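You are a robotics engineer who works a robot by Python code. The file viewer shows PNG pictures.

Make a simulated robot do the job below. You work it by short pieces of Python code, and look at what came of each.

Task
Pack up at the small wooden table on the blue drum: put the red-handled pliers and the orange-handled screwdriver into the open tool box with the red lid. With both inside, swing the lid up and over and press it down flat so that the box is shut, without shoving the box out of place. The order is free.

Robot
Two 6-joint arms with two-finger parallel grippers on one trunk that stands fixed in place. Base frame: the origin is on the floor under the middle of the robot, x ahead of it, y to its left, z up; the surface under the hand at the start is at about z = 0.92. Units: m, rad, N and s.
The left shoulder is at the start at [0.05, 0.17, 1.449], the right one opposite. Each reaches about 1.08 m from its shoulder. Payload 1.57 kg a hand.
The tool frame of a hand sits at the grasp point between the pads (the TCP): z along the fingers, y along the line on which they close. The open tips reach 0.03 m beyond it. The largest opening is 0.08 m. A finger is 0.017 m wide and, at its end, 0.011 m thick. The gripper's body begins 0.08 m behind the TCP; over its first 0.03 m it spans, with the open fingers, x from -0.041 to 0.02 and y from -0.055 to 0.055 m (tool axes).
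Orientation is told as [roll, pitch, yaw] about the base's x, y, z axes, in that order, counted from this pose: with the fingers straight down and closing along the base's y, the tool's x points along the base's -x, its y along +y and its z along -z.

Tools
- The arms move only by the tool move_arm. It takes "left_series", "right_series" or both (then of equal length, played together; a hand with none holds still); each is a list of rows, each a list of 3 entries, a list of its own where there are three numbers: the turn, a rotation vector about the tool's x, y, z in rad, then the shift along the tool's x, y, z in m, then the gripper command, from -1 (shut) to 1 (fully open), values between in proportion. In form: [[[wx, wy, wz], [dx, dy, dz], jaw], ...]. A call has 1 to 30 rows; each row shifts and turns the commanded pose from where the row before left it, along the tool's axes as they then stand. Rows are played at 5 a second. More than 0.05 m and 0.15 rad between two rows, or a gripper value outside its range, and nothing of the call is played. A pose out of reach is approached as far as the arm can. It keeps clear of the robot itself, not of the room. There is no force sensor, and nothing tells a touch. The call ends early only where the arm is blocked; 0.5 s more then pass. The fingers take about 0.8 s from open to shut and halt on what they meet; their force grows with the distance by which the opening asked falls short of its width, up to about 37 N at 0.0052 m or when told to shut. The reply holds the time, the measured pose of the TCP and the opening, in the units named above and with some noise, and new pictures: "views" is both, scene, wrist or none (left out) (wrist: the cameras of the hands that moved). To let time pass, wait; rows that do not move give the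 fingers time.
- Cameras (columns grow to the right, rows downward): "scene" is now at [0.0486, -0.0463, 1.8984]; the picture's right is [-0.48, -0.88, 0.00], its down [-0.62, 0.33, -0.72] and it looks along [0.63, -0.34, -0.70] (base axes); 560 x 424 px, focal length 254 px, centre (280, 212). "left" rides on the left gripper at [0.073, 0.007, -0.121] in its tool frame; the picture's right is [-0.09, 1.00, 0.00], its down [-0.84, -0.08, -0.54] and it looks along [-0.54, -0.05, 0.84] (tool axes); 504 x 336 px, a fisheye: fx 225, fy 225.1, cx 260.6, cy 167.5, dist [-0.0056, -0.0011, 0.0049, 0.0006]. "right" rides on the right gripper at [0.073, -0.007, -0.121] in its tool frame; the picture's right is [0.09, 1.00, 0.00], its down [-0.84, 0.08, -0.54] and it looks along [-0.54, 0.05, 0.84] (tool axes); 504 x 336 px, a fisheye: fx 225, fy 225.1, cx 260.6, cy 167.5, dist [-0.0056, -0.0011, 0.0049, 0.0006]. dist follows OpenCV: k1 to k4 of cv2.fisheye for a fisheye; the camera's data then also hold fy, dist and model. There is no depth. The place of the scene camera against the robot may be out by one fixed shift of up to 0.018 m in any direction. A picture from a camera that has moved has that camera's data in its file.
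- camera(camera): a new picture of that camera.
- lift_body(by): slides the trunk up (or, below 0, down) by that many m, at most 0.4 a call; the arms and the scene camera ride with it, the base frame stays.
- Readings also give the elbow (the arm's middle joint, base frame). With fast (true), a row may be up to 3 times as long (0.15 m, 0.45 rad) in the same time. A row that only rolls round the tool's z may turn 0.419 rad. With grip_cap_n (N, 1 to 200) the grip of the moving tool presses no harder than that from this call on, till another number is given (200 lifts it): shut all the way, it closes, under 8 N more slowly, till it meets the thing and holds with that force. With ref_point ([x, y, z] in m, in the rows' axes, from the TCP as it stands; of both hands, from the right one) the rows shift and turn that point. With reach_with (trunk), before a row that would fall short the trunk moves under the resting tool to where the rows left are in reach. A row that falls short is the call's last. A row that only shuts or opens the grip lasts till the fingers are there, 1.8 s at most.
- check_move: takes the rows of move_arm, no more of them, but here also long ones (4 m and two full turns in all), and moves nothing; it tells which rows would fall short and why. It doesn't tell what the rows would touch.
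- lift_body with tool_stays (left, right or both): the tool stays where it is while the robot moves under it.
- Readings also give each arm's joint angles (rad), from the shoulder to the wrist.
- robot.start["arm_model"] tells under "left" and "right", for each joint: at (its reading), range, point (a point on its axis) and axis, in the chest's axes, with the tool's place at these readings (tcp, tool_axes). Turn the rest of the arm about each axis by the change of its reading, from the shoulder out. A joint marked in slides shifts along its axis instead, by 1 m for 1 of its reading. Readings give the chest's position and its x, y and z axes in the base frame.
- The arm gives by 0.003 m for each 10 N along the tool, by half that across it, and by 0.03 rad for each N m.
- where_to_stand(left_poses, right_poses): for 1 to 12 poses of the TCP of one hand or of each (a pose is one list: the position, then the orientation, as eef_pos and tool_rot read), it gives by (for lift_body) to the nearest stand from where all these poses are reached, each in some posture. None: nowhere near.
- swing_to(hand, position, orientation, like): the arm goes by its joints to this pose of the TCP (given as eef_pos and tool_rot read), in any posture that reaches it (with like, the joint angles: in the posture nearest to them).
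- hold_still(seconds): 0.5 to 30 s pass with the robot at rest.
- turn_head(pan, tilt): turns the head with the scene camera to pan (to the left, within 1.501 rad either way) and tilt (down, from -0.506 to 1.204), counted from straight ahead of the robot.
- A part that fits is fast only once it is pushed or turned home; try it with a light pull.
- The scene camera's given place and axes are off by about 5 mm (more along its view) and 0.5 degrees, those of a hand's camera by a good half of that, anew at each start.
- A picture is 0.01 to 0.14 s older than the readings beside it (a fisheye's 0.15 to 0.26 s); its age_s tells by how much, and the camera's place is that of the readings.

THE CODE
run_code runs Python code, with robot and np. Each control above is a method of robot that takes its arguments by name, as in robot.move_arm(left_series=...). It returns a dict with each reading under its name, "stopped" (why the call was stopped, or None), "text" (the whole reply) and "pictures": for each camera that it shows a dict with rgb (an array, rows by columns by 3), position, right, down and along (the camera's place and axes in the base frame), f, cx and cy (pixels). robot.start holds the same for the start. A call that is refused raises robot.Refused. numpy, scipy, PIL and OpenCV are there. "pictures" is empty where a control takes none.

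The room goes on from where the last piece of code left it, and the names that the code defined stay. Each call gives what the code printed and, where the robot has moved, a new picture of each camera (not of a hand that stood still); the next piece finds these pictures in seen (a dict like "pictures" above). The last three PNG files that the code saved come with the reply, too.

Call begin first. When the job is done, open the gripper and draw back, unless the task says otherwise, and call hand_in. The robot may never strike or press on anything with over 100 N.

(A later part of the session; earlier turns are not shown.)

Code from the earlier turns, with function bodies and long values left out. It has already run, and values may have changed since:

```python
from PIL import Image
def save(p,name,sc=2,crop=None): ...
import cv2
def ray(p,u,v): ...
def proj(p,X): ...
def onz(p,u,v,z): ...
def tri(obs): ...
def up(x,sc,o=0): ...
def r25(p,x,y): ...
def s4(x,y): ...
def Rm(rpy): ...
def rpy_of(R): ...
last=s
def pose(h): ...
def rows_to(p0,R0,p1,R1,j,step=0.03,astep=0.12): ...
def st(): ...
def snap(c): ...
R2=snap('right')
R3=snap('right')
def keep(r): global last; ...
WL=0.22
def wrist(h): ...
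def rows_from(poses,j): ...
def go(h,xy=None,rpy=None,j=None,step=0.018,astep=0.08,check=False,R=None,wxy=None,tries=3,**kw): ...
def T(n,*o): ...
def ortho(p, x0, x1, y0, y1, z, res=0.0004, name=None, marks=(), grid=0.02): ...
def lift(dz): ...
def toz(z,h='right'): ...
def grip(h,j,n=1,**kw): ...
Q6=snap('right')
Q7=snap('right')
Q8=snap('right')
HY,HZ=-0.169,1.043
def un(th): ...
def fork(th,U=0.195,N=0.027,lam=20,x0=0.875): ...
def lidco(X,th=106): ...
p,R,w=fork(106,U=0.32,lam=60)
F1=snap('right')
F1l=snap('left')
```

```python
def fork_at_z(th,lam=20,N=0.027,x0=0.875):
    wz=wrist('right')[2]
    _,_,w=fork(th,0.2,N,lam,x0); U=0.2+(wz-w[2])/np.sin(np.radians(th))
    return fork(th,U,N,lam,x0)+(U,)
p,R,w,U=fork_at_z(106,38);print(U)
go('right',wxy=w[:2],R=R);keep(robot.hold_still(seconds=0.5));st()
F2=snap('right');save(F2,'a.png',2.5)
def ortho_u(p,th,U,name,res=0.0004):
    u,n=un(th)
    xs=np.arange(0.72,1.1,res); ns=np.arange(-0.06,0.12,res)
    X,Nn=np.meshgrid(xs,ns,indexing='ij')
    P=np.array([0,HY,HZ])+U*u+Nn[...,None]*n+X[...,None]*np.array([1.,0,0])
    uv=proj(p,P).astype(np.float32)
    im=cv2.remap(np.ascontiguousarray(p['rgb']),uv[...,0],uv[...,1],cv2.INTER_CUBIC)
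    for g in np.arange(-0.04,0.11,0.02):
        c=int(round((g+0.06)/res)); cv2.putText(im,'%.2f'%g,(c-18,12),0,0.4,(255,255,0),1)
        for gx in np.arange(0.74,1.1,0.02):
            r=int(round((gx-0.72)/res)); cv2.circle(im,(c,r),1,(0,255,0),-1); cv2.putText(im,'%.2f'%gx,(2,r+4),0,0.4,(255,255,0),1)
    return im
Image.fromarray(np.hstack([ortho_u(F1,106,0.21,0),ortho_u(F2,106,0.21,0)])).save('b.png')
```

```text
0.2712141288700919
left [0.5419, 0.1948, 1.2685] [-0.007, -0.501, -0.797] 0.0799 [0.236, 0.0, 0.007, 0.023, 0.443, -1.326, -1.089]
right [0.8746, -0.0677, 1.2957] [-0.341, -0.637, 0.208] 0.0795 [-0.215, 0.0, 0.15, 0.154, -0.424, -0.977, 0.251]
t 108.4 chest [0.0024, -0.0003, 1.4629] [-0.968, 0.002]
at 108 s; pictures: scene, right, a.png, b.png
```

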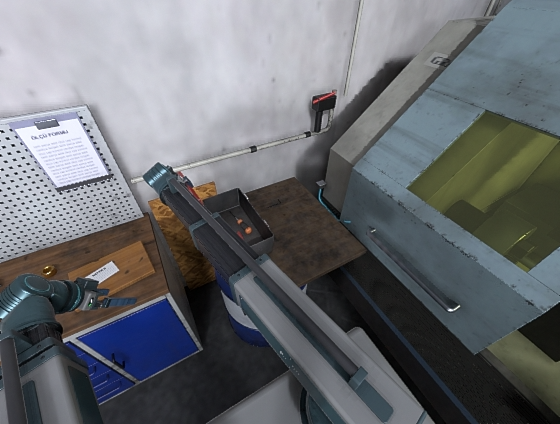

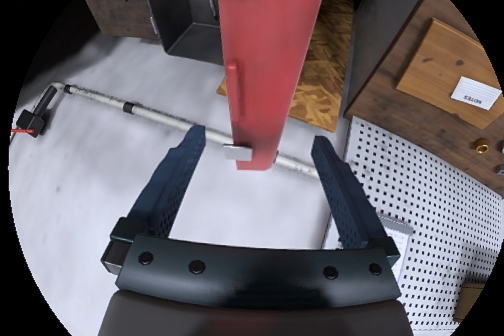

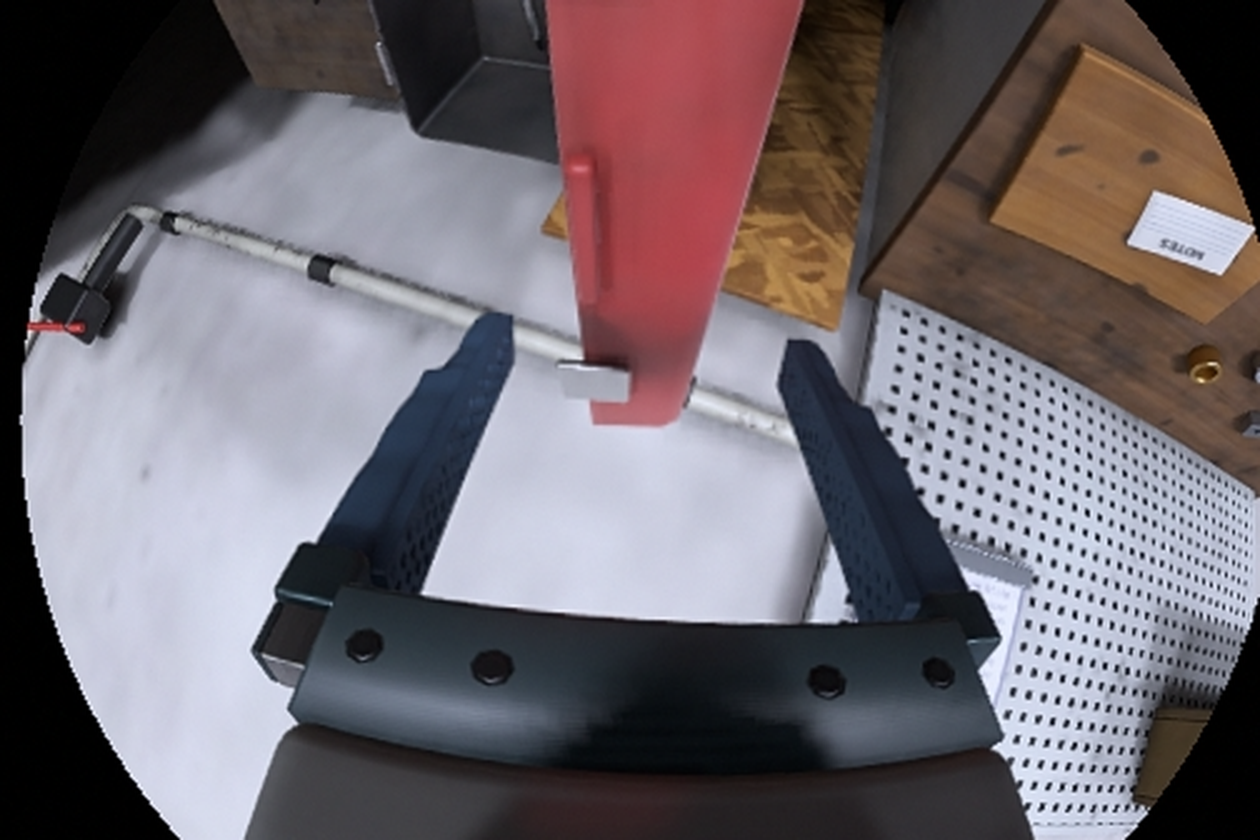

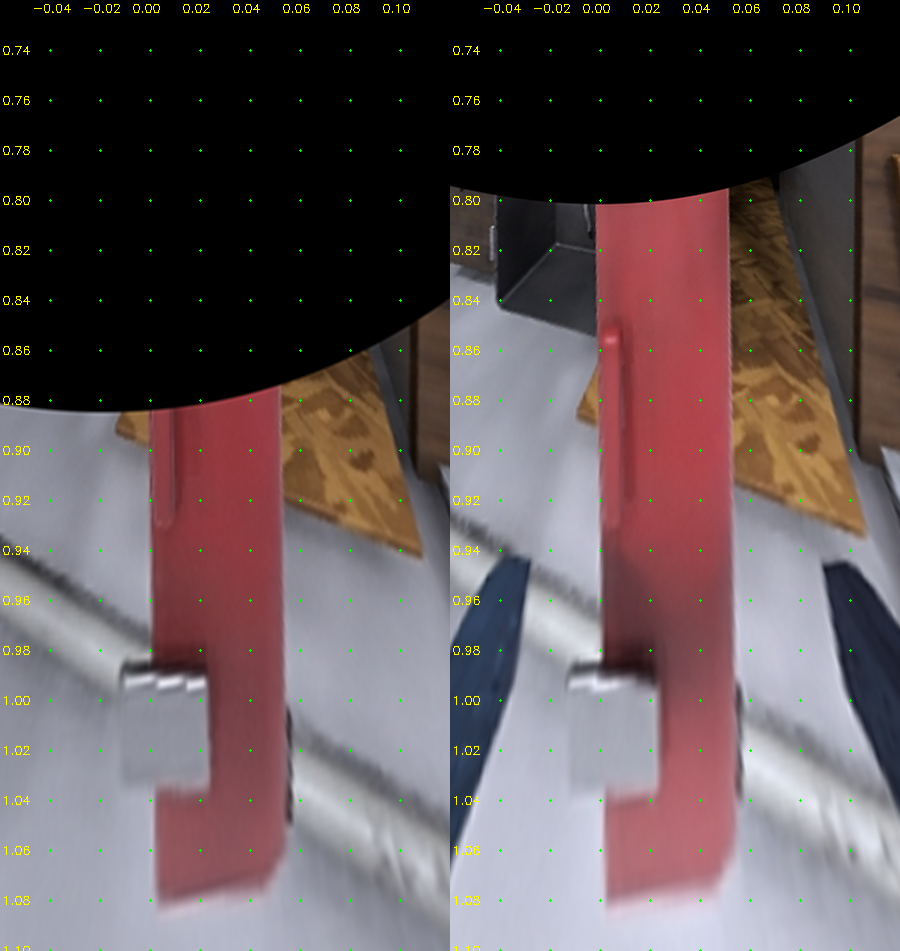

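```python
p,R,w,U=fork_at_z(106,20);print(U)
go('right',wxy=w[:2],R=R,astep=0.05)
for k in range(2):
    lift(-0.02)
    p,R,w,U=fork_at_z(106,20);print(U)
    go('right',wxy=w[:2],R=R)
keep(robot.hold_still(seconds=0.5));st();print(lidco(last['right_eef_pos']))
F3=snap('right');save(F3,'a.png',2)
go('left',wxy=[0.47,0.22],rpy=[0,-0.85,-0.75]);st()
F3l=snap('left');save(F3l,'b.png',2.5)
```

```text
0.23728144293388245
0.2156385417496025
0.1948630585381848
left [0.5436, 0.1948, 1.2288] [-0.009, -0.499, -0.797] 0.0799 [0.236, 0.0, 0.007, 0.023, 0.443, -1.326, -1.089]
right [0.8745, -0.0899, 1.2236] [-0.301, -0.331, 0.103] 0.0795 [-0.183, 0.0, 0.18, 0.182, -0.342, -1.281, 0.182]
t 113.7 chest [0.0019, 0.0013, 1.4233] [-0.928, 0.042]
[0.8745 0.1954 0.0263]
left [0.5894, 0.1066, 1.277] [0.013, -0.85, -0.754] 0.0799 [0.113, 0.0, 0.002, 0.016, 0.709, -1.051, -1.059]
right [0.8744, -0.09, 1.2236] [-0.301, -0.331, 0.103] 0.0795 [-0.183, 0.0, 0.18, 0.182, -0.342, -1.281, 0.182]
t 115.2 chest [0.0018, 0.0011, 1.4233] [-0.928, 0.042]
at 115 s; pictures: scene, right, left, a.png, b.png
```

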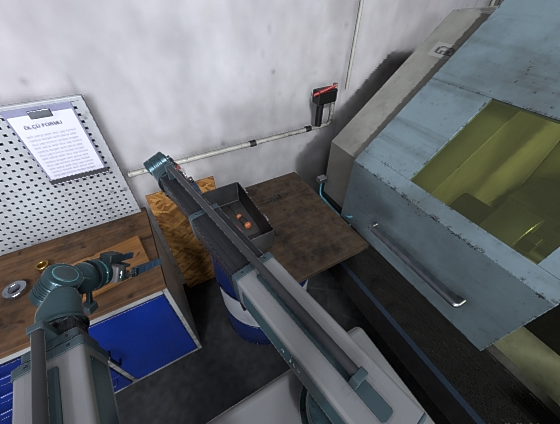

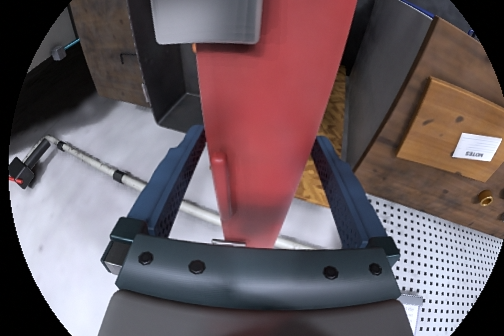

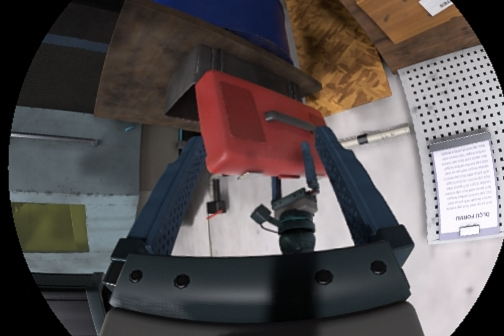

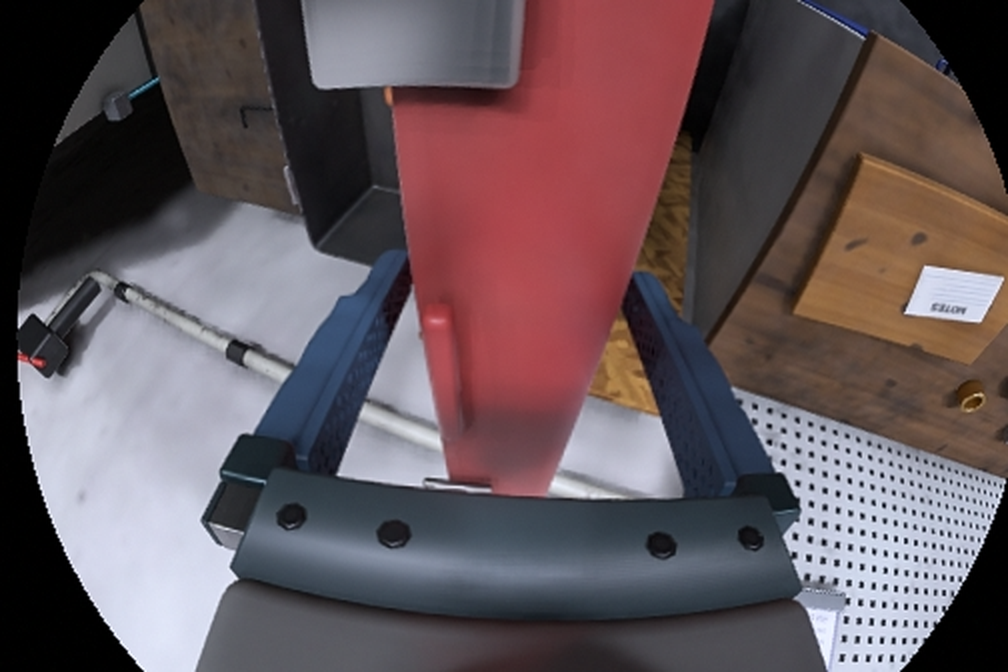

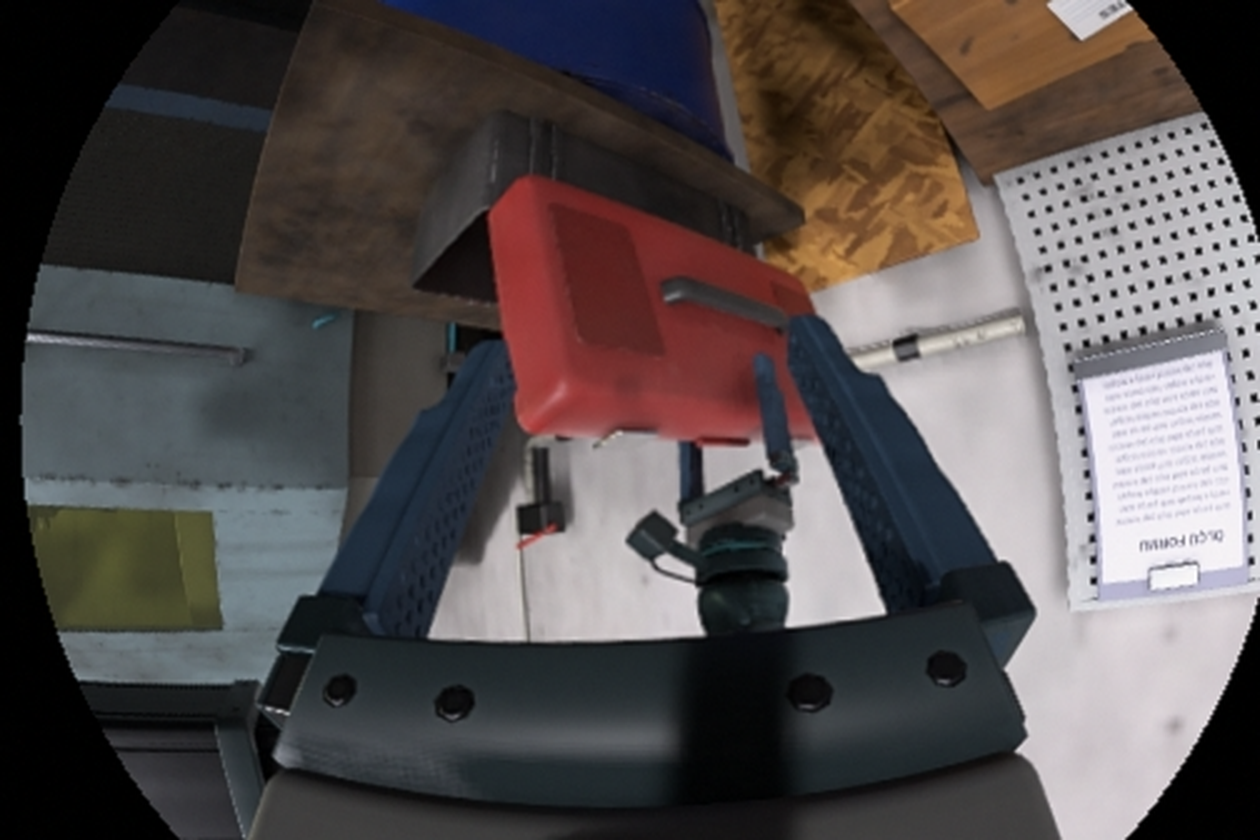

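```python
TH=106
def swing(th1,d=5):
    global TH
    while TH>th1+1e-6:
        t=max(th1,TH-d)
        wz=fork((TH+t)/2)[2][2]; dz=wz-wrist('right')[2]
        if abs(dz)>0.003:
            r=lift(dz)
            if r.get('stopped'): return
        p,R,w=fork(t)
        r=go('right',wxy=w[:2],R=R,step=0.009,astep=0.03)
        TH=t
        print(t,lidco(last['right_eef_pos'],t),last['right_grip_width'])
        if r.get('stopped'): return
def boxmarks(p,name,sc=2.5):
    im=np.array(Image.fromarray(p['rgb']).resize((int(p['rgb'].shape[1]*sc),int(p['rgb'].shape[0]*sc)),Image.LANCZOS))
    for X in [(0.6934,-0.3734,1.0433),(0.6893,-0.1771,1.0396),(0.6915,-0.1856,0.921),(0.696,-0.363,0.921),(1.078,-0.366,1.042),(0.755,-0.379,1.042),(0.978,-0.377,1.042),(0.9819,-0.5745,0.925)]:
        q=(proj(p,X)+0.5)*sc-0.5
        cv2.circle(im,(int(round(q[0])),int(round(q[1]))),3,(0,255,0),-1)
    Image.fromarray(im).save(name)
boxmarks(F3l,'c.png')
swing(84)
keep(robot.hold_still(seconds=0.5))
boxmarks(snap('right'),'a.png',2);boxmarks(snap('left'),'b.png')
```

```text
101 [0.8746 0.1894 0.0315] 0.0799
96 [0.8751 0.1932 0.026 ] 0.0799
91 [0.8757 0.1917 0.0273] 0.0799
86 [0.875  0.1956 0.0268] 0.0798
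84 [0.8763 0.1951 0.0281] 0.0798
at 124 s; pictures: scene, right, left, c.png, a.png, b.png
```

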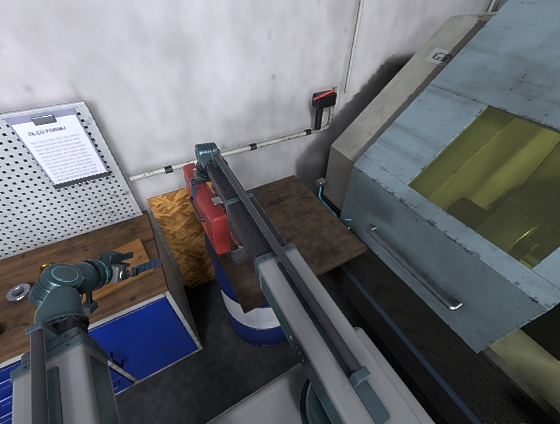

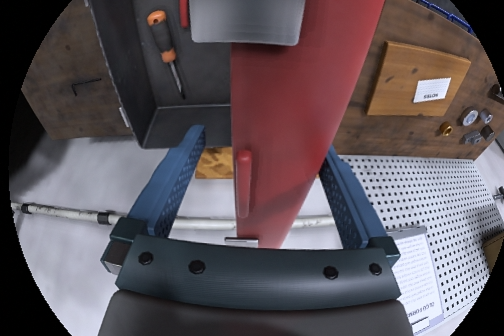

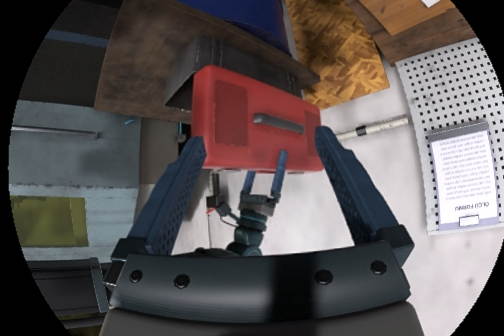

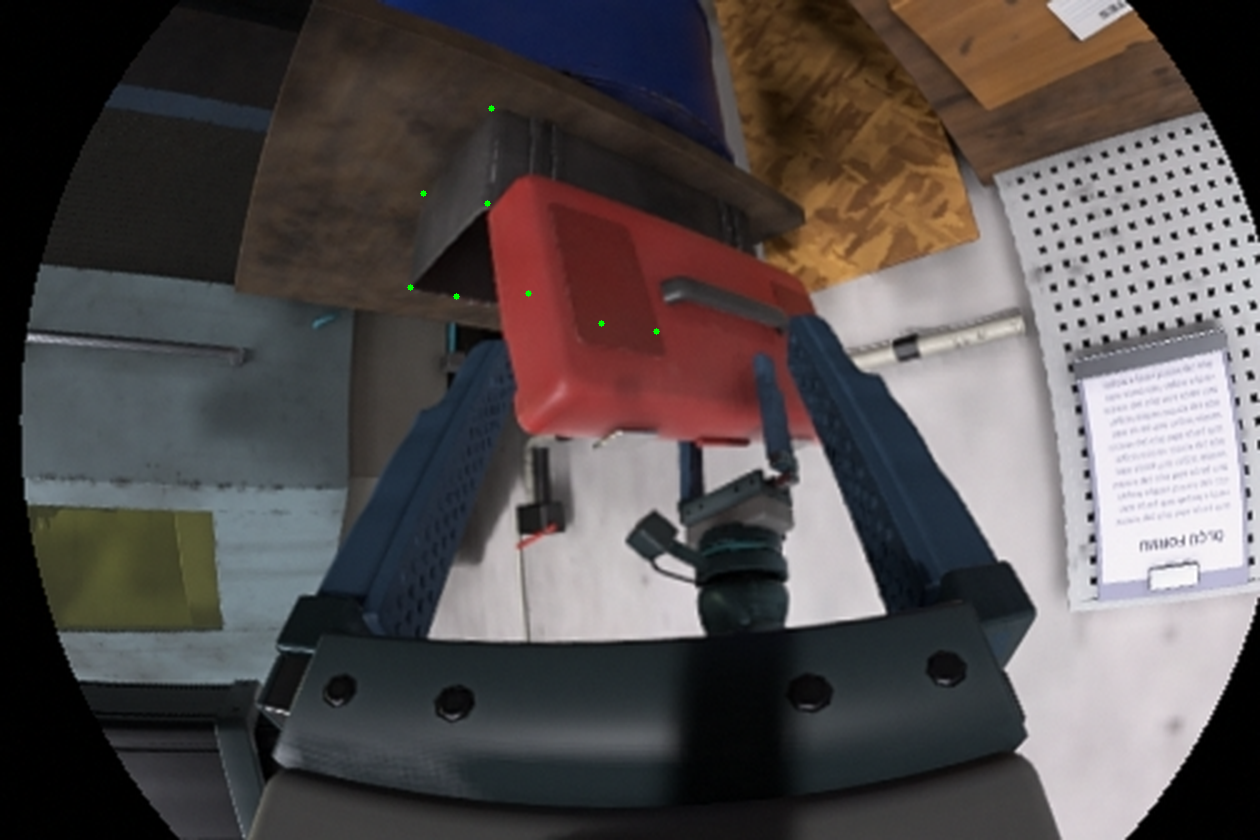

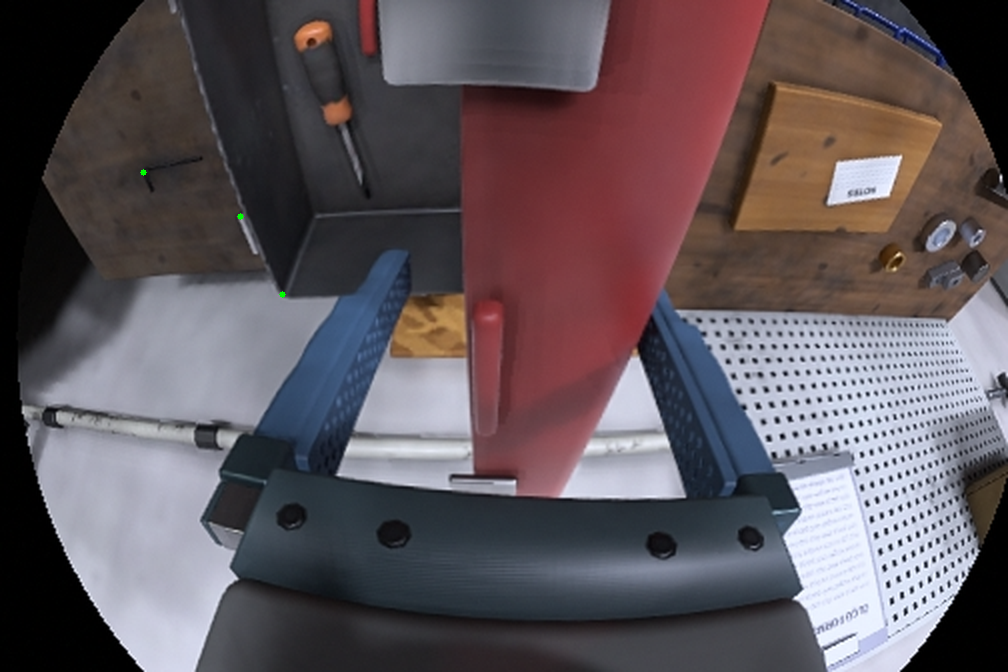

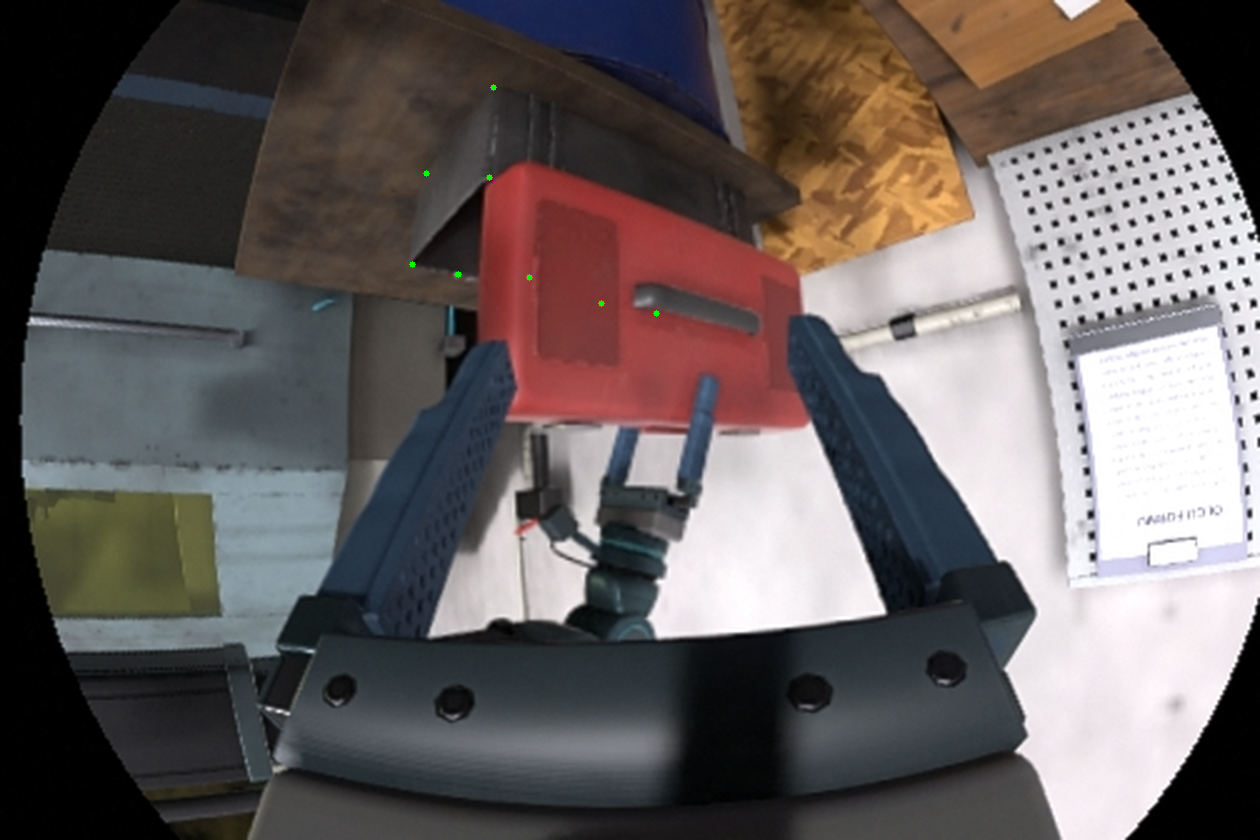

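```python
swing(44)
keep(robot.hold_still(seconds=0.5));st()
boxmarks(snap('right'),'a.png',2);boxmarks(snap('left'),'b.png')
```

```text
79 [0.8737 0.1985 0.0272] 0.0797
74 [0.8746 0.1973 0.0276] 0.0797
69 [0.874  0.2001 0.0266] 0.0797
64 [0.876  0.202  0.0305] 0.0796
59 [0.875  0.2046 0.029 ] 0.0797
54 [0.8725 0.2025 0.0308] 0.08
49 [0.8746 0.2037 0.0332] 0.08
44 [0.8759 0.2028 0.0356] 0.08
left [0.5892, 0.1066, 1.208] [0.014, -0.852, -0.758] 0.0799 [0.115, 0.0, 0.002, 0.016, 0.714, -1.052, -1.065]
right [0.8759, -0.2903, 1.2094] [0.836, -0.238, -0.256] 0.08 [0.346, 0.0, 0.197, 0.199, 0.859, -1.48, -0.237]
t 141.0 chest [0.0012, -0.0007, 1.3544] [-0.859, 0.111]
at 141 s; pictures: scene, right, left, a.png, b.png
```

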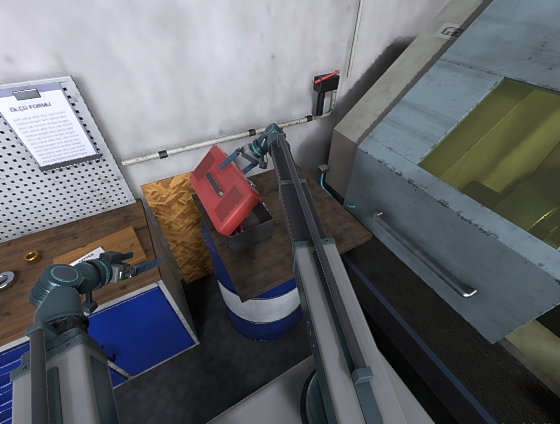

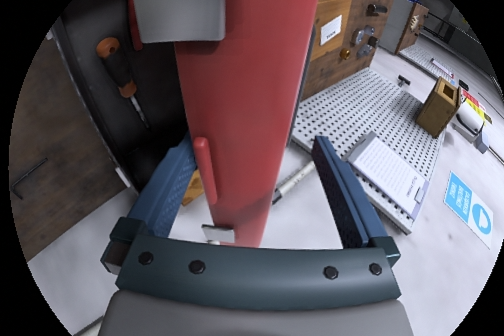

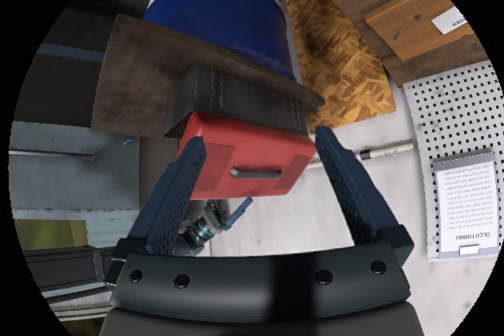

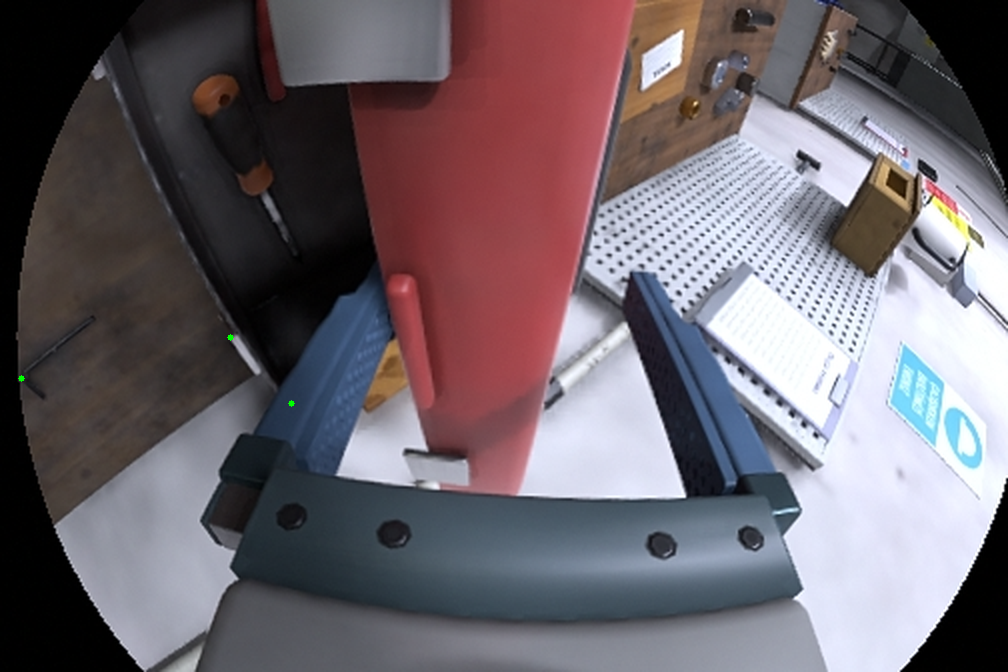

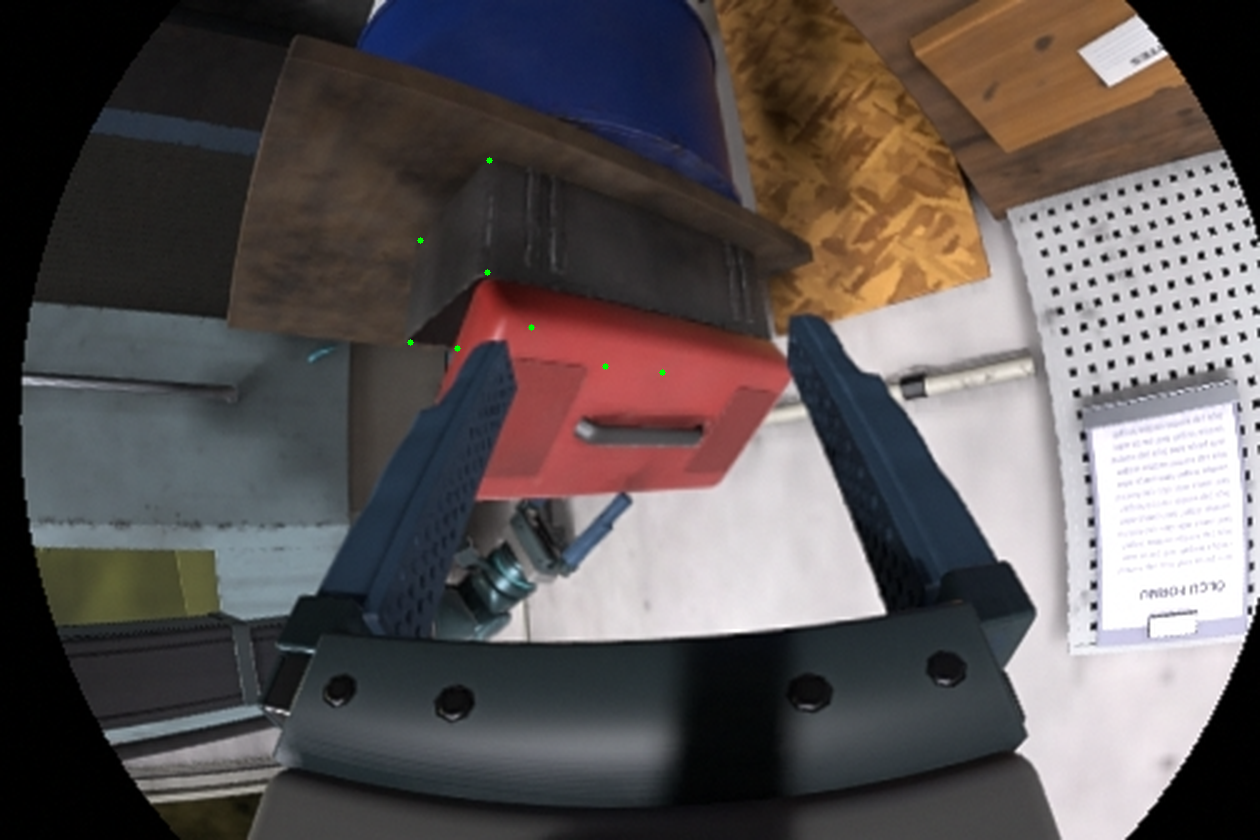

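```python
swing(14)
keep(robot.hold_still(seconds=0.5));st()
G1=snap('right');boxmarks(G1,'a.png',2.5);save(snap('scene'),'s.png',5,(150,100,350,300))
p,R=pose('right')
for zz in (0.03,0.0,-0.015,-0.03,-0.05,-0.08):
    print(zz,(p+R@np.array([0,-0.055,zz])).round(4))
```

```text
39 [0.8748 0.2024 0.0358] 0.0801
34 [0.8774 0.2015 0.04  ] 0.0801
29 [0.8735 0.2006 0.0399] 0.0801
24 [0.8757 0.2012 0.0447] 0.0801
19 [0.8751 0.1994 0.042 ] 0.0801
14 [0.8751 0.1962 0.0449] 0.0801
left [0.5892, 0.1048, 1.0396] [0.014, -0.851, -0.757] 0.0799 [0.115, 0.0, 0.002, 0.016, 0.712, -1.052, -1.063]
right [0.8751, -0.349, 1.1341] [1.342, -0.086, -0.339] 0.0801 [0.469, 0.0, 0.218, 0.22, 1.342, -1.677, -0.112]
t 153.7 chest [0.0018, -0.0008, 1.1846] [-0.69, 0.28]
0.03 [ 0.8856 -0.3349  1.074 ]
0.0 [ 0.8753 -0.3623  1.0807]
-0.015 [ 0.8702 -0.376   1.0841]
-0.03 [ 0.865  -0.3897  1.0875]
-0.05 [ 0.8582 -0.4079  1.092 ]
-0.08 [ 0.8479 -0.4353  1.0988]
at 154 s; pictures: scene, right, left, a.png, s.png
```

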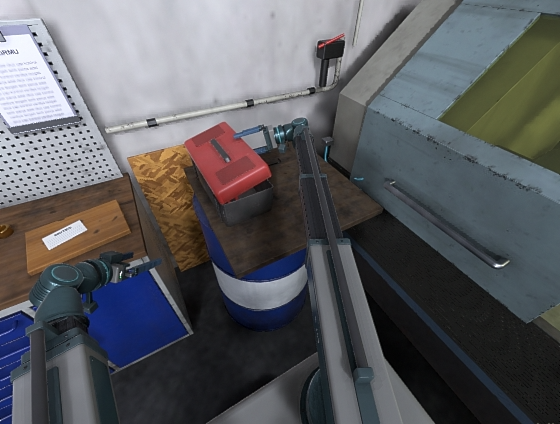

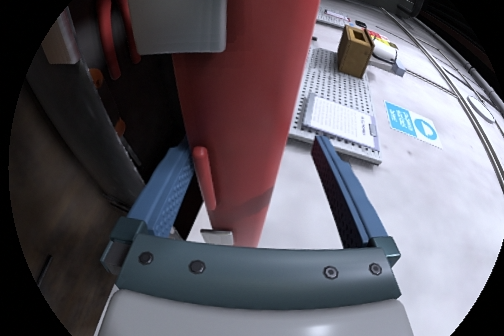

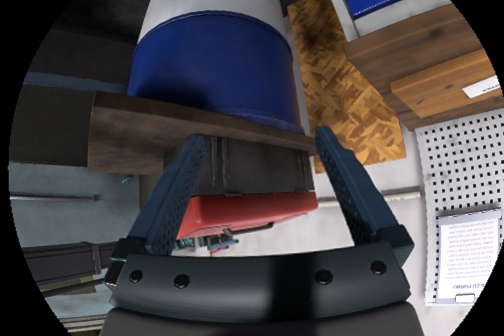

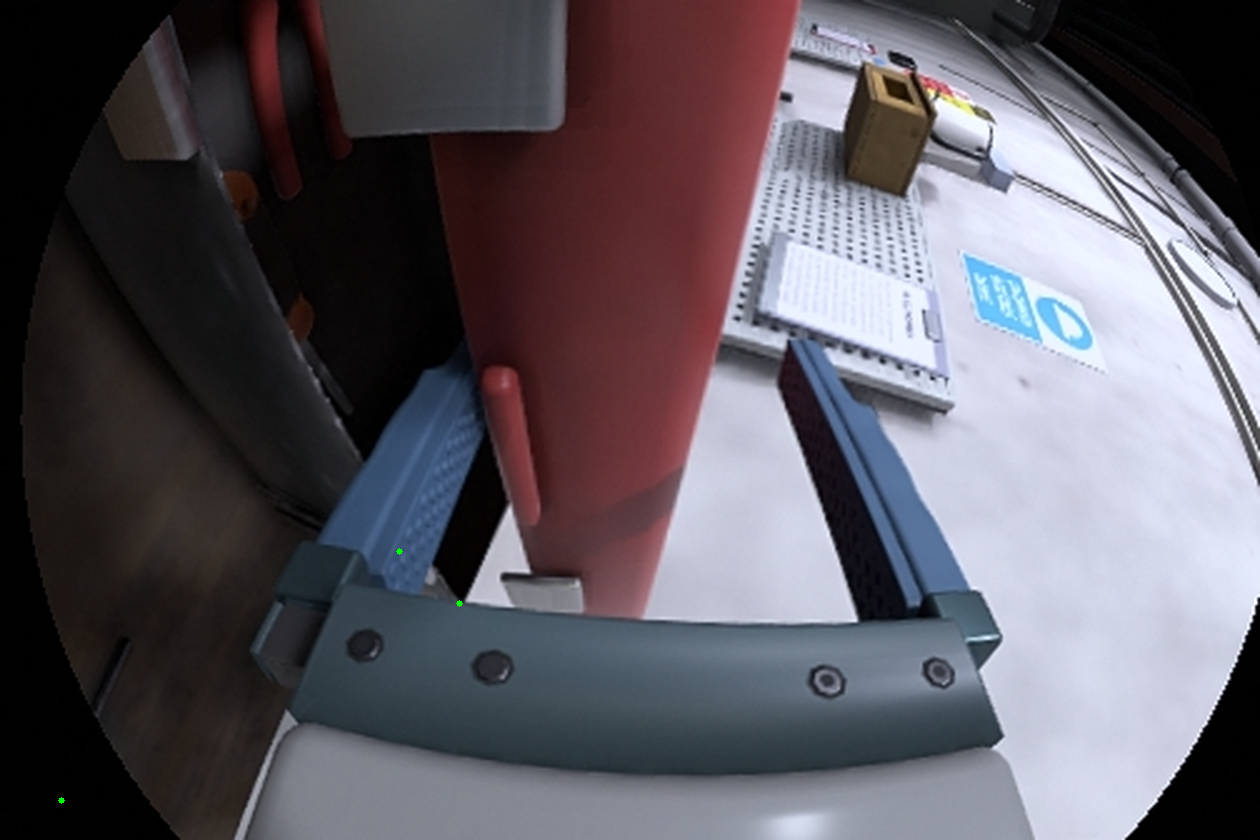

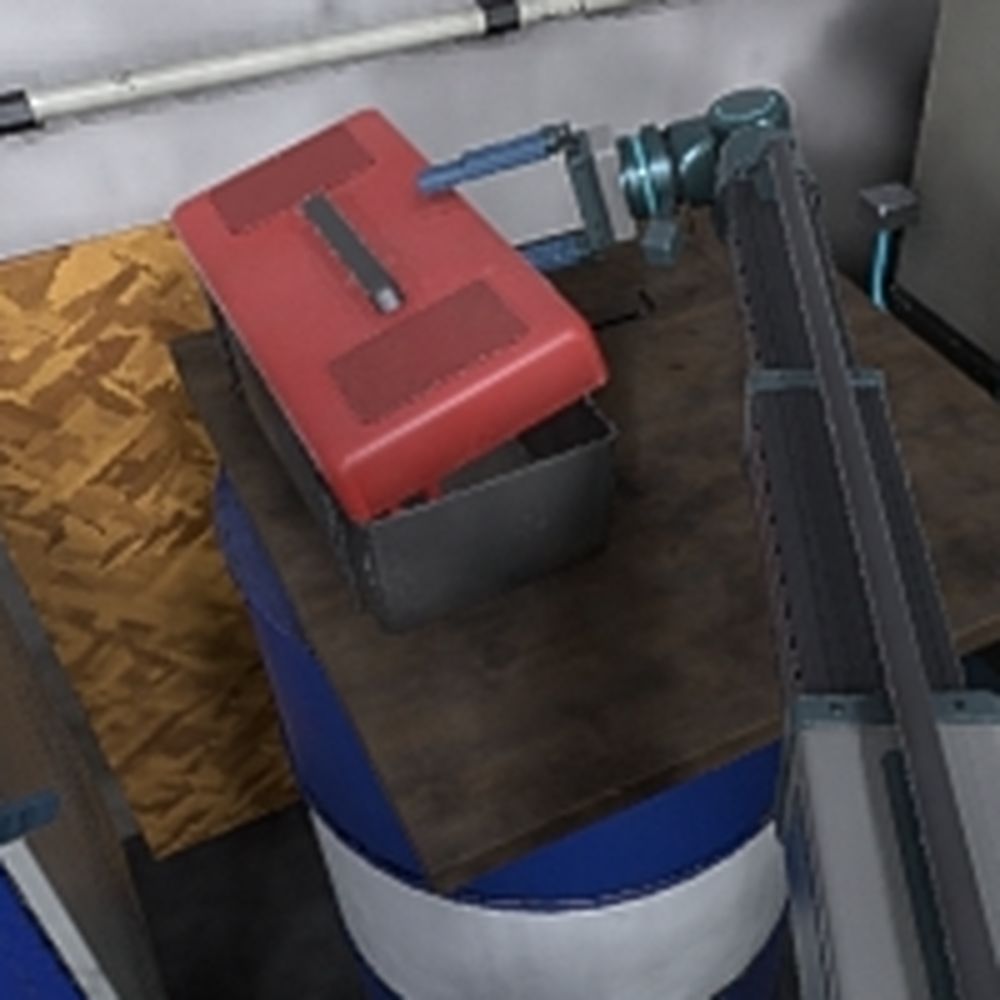

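```python
def under():
    p,R=pose('right')
    print([ (p+R@np.array([0,-0.055,zz])).round(4).tolist() for zz in (0.03,0.0,-0.03,-0.08)])
lift(-0.02);under()
go('right',xy=[0.875,-0.358],R=fork(9)[1],step=0.009,astep=0.03);under()
lift(-0.022);under()
go('right',xy=[0.875,-0.368],R=fork(4)[1],step=0.009,astep=0.03);under()
toz(1.108);under()
keep(robot.hold_still(seconds=0.5));st()
G2=snap('right');boxmarks(G2,'a.png',2.5);save(snap('scene'),'s.png',5,(150,100,350,300))
```

```text
[[0.8853, -0.3368, 1.054], [0.8751, -0.3641, 1.0608], [0.8648, -0.3915, 1.0676], [0.8476, -0.437, 1.079]]
[[0.8846, -0.3354, 1.0724], [0.8742, -0.3633, 1.0766], [0.8638, -0.3911, 1.0809], [0.8465, -0.4375, 1.088]]
[[0.8833, -0.3373, 1.0478], [0.8729, -0.3651, 1.0523], [0.8625, -0.3929, 1.0568], [0.8452, -0.4392, 1.0643]]
[[0.885, -0.3406, 1.0705], [0.8747, -0.3687, 1.0723], [0.8644, -0.3968, 1.0742], [0.8472, -0.4436, 1.0773]]
[[0.8857, -0.3441, 1.0504], [0.8754, -0.3722, 1.0523], [0.8651, -0.4003, 1.0543], [0.8479, -0.4471, 1.0575]]
left [0.5896, 0.1055, 0.9781] [0.013, -0.853, -0.758] 0.0799 [0.115, 0.0, 0.002, 0.016, 0.716, -1.052, -1.065]
right [0.8753, -0.3679, 1.1072] [1.506, -0.023, -0.35] 0.0801 [0.494, 0.0, 0.223, 0.225, 1.506, -1.714, -0.035]
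t 158.9 chest [0.0018, -0.0004, 1.1236] [-0.629, 0.341]
at 159 s; pictures: scene, right, left, a.png, s.png
```

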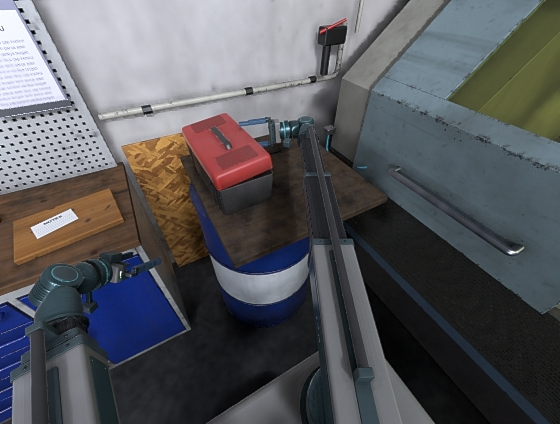

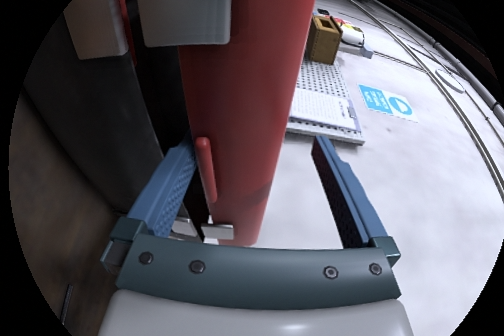

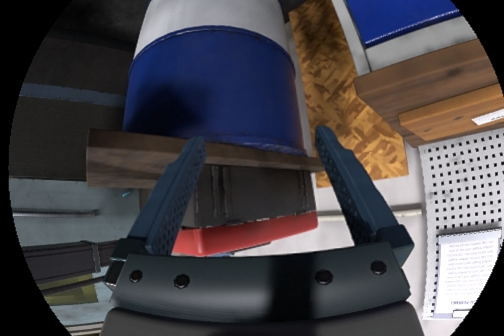

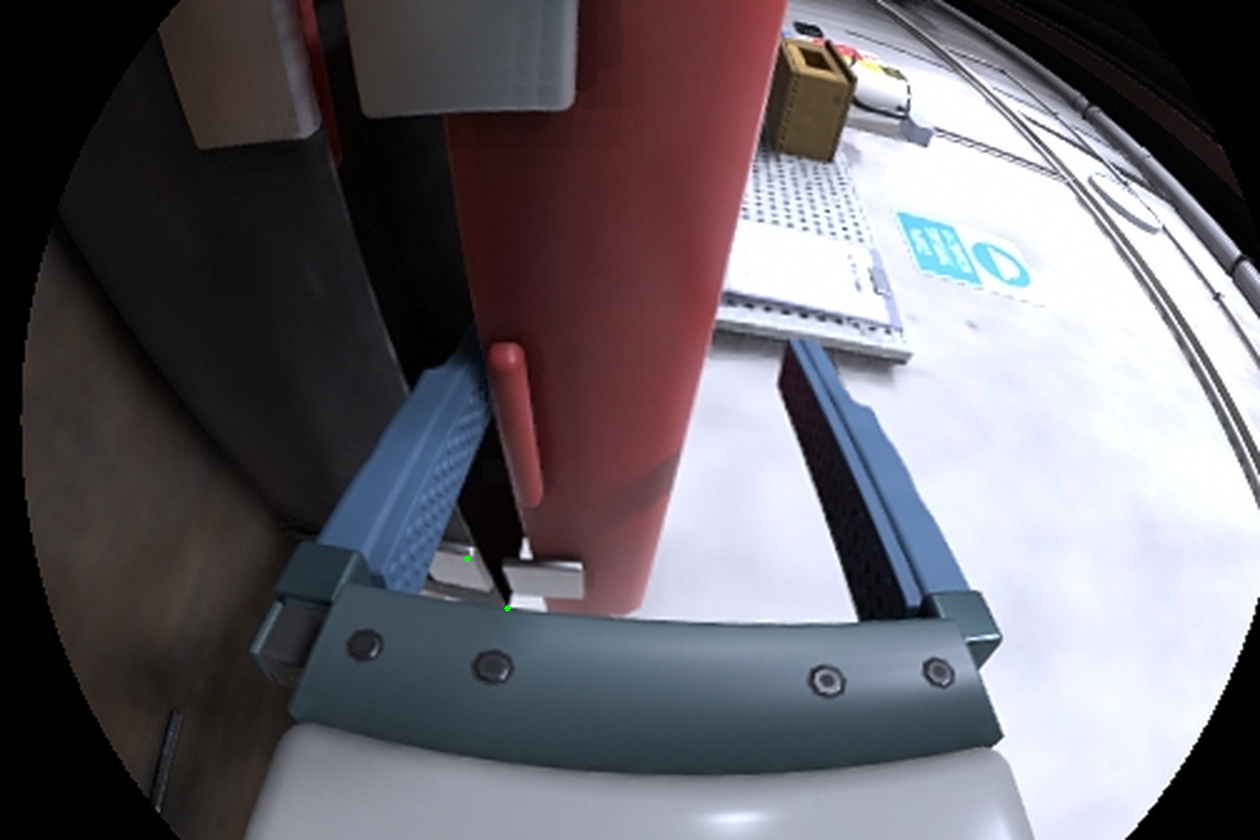

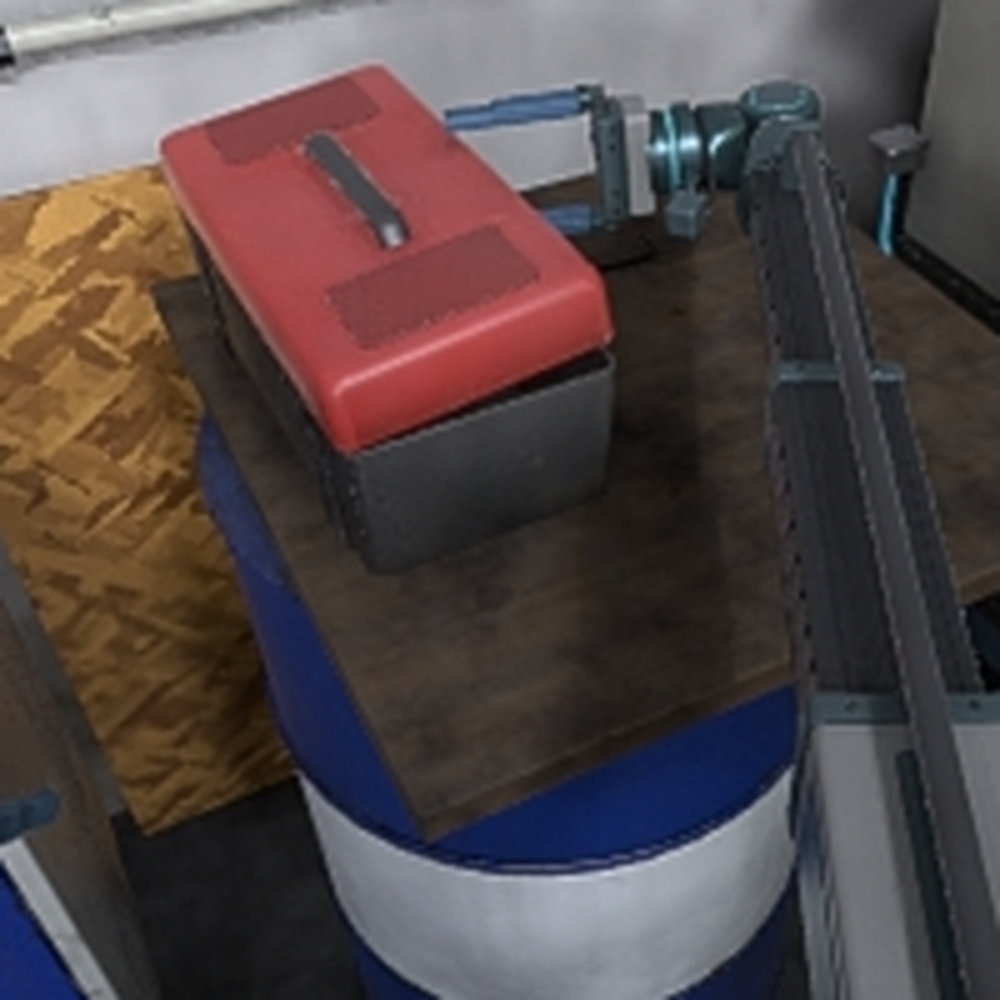

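```python
print('table right edge',onz(*r25(R2,250,150),0.921),onz(*r25(R3,290,350),0.921))
lift(-0.004);under()
p,R=pose('right'); d=-R[:2,2]/np.linalg.norm(R[:2,2])
go('right',xy=p[:2]+0.068*d,step=0.004)
keep(robot.hold_still(seconds=1));st()
G3=snap('right');boxmarks(G3,'a.png',2.5);save(snap('scene'),'s.png',5,(150,100,350,300))
```

```text
table right edge [ 0.60916804 -0.78103568  0.921     ] [ 0.92850211 -0.78957168  0.921     ]
[[0.8854, -0.3441, 1.0469], [0.8751, -0.3722, 1.0488], [0.8648, -0.4003, 1.0508], [0.8476, -0.4471, 1.054]]
left [0.589, 0.1053, 0.9739] [0.013, -0.853, -0.758] 0.0799 [0.115, 0.0, 0.002, 0.016, 0.714, -1.052, -1.063]
right [0.8524, -0.4322, 1.1028] [1.509, -0.022, -0.35] 0.0799 [0.572, 0.0, 0.23, 0.232, 1.506, -1.791, -0.038]
t 165.2 chest [0.0011, -0.0004, 1.1204] [-0.625, 0.345]
at 165 s; pictures: scene, right, left, a.png, s.png
```

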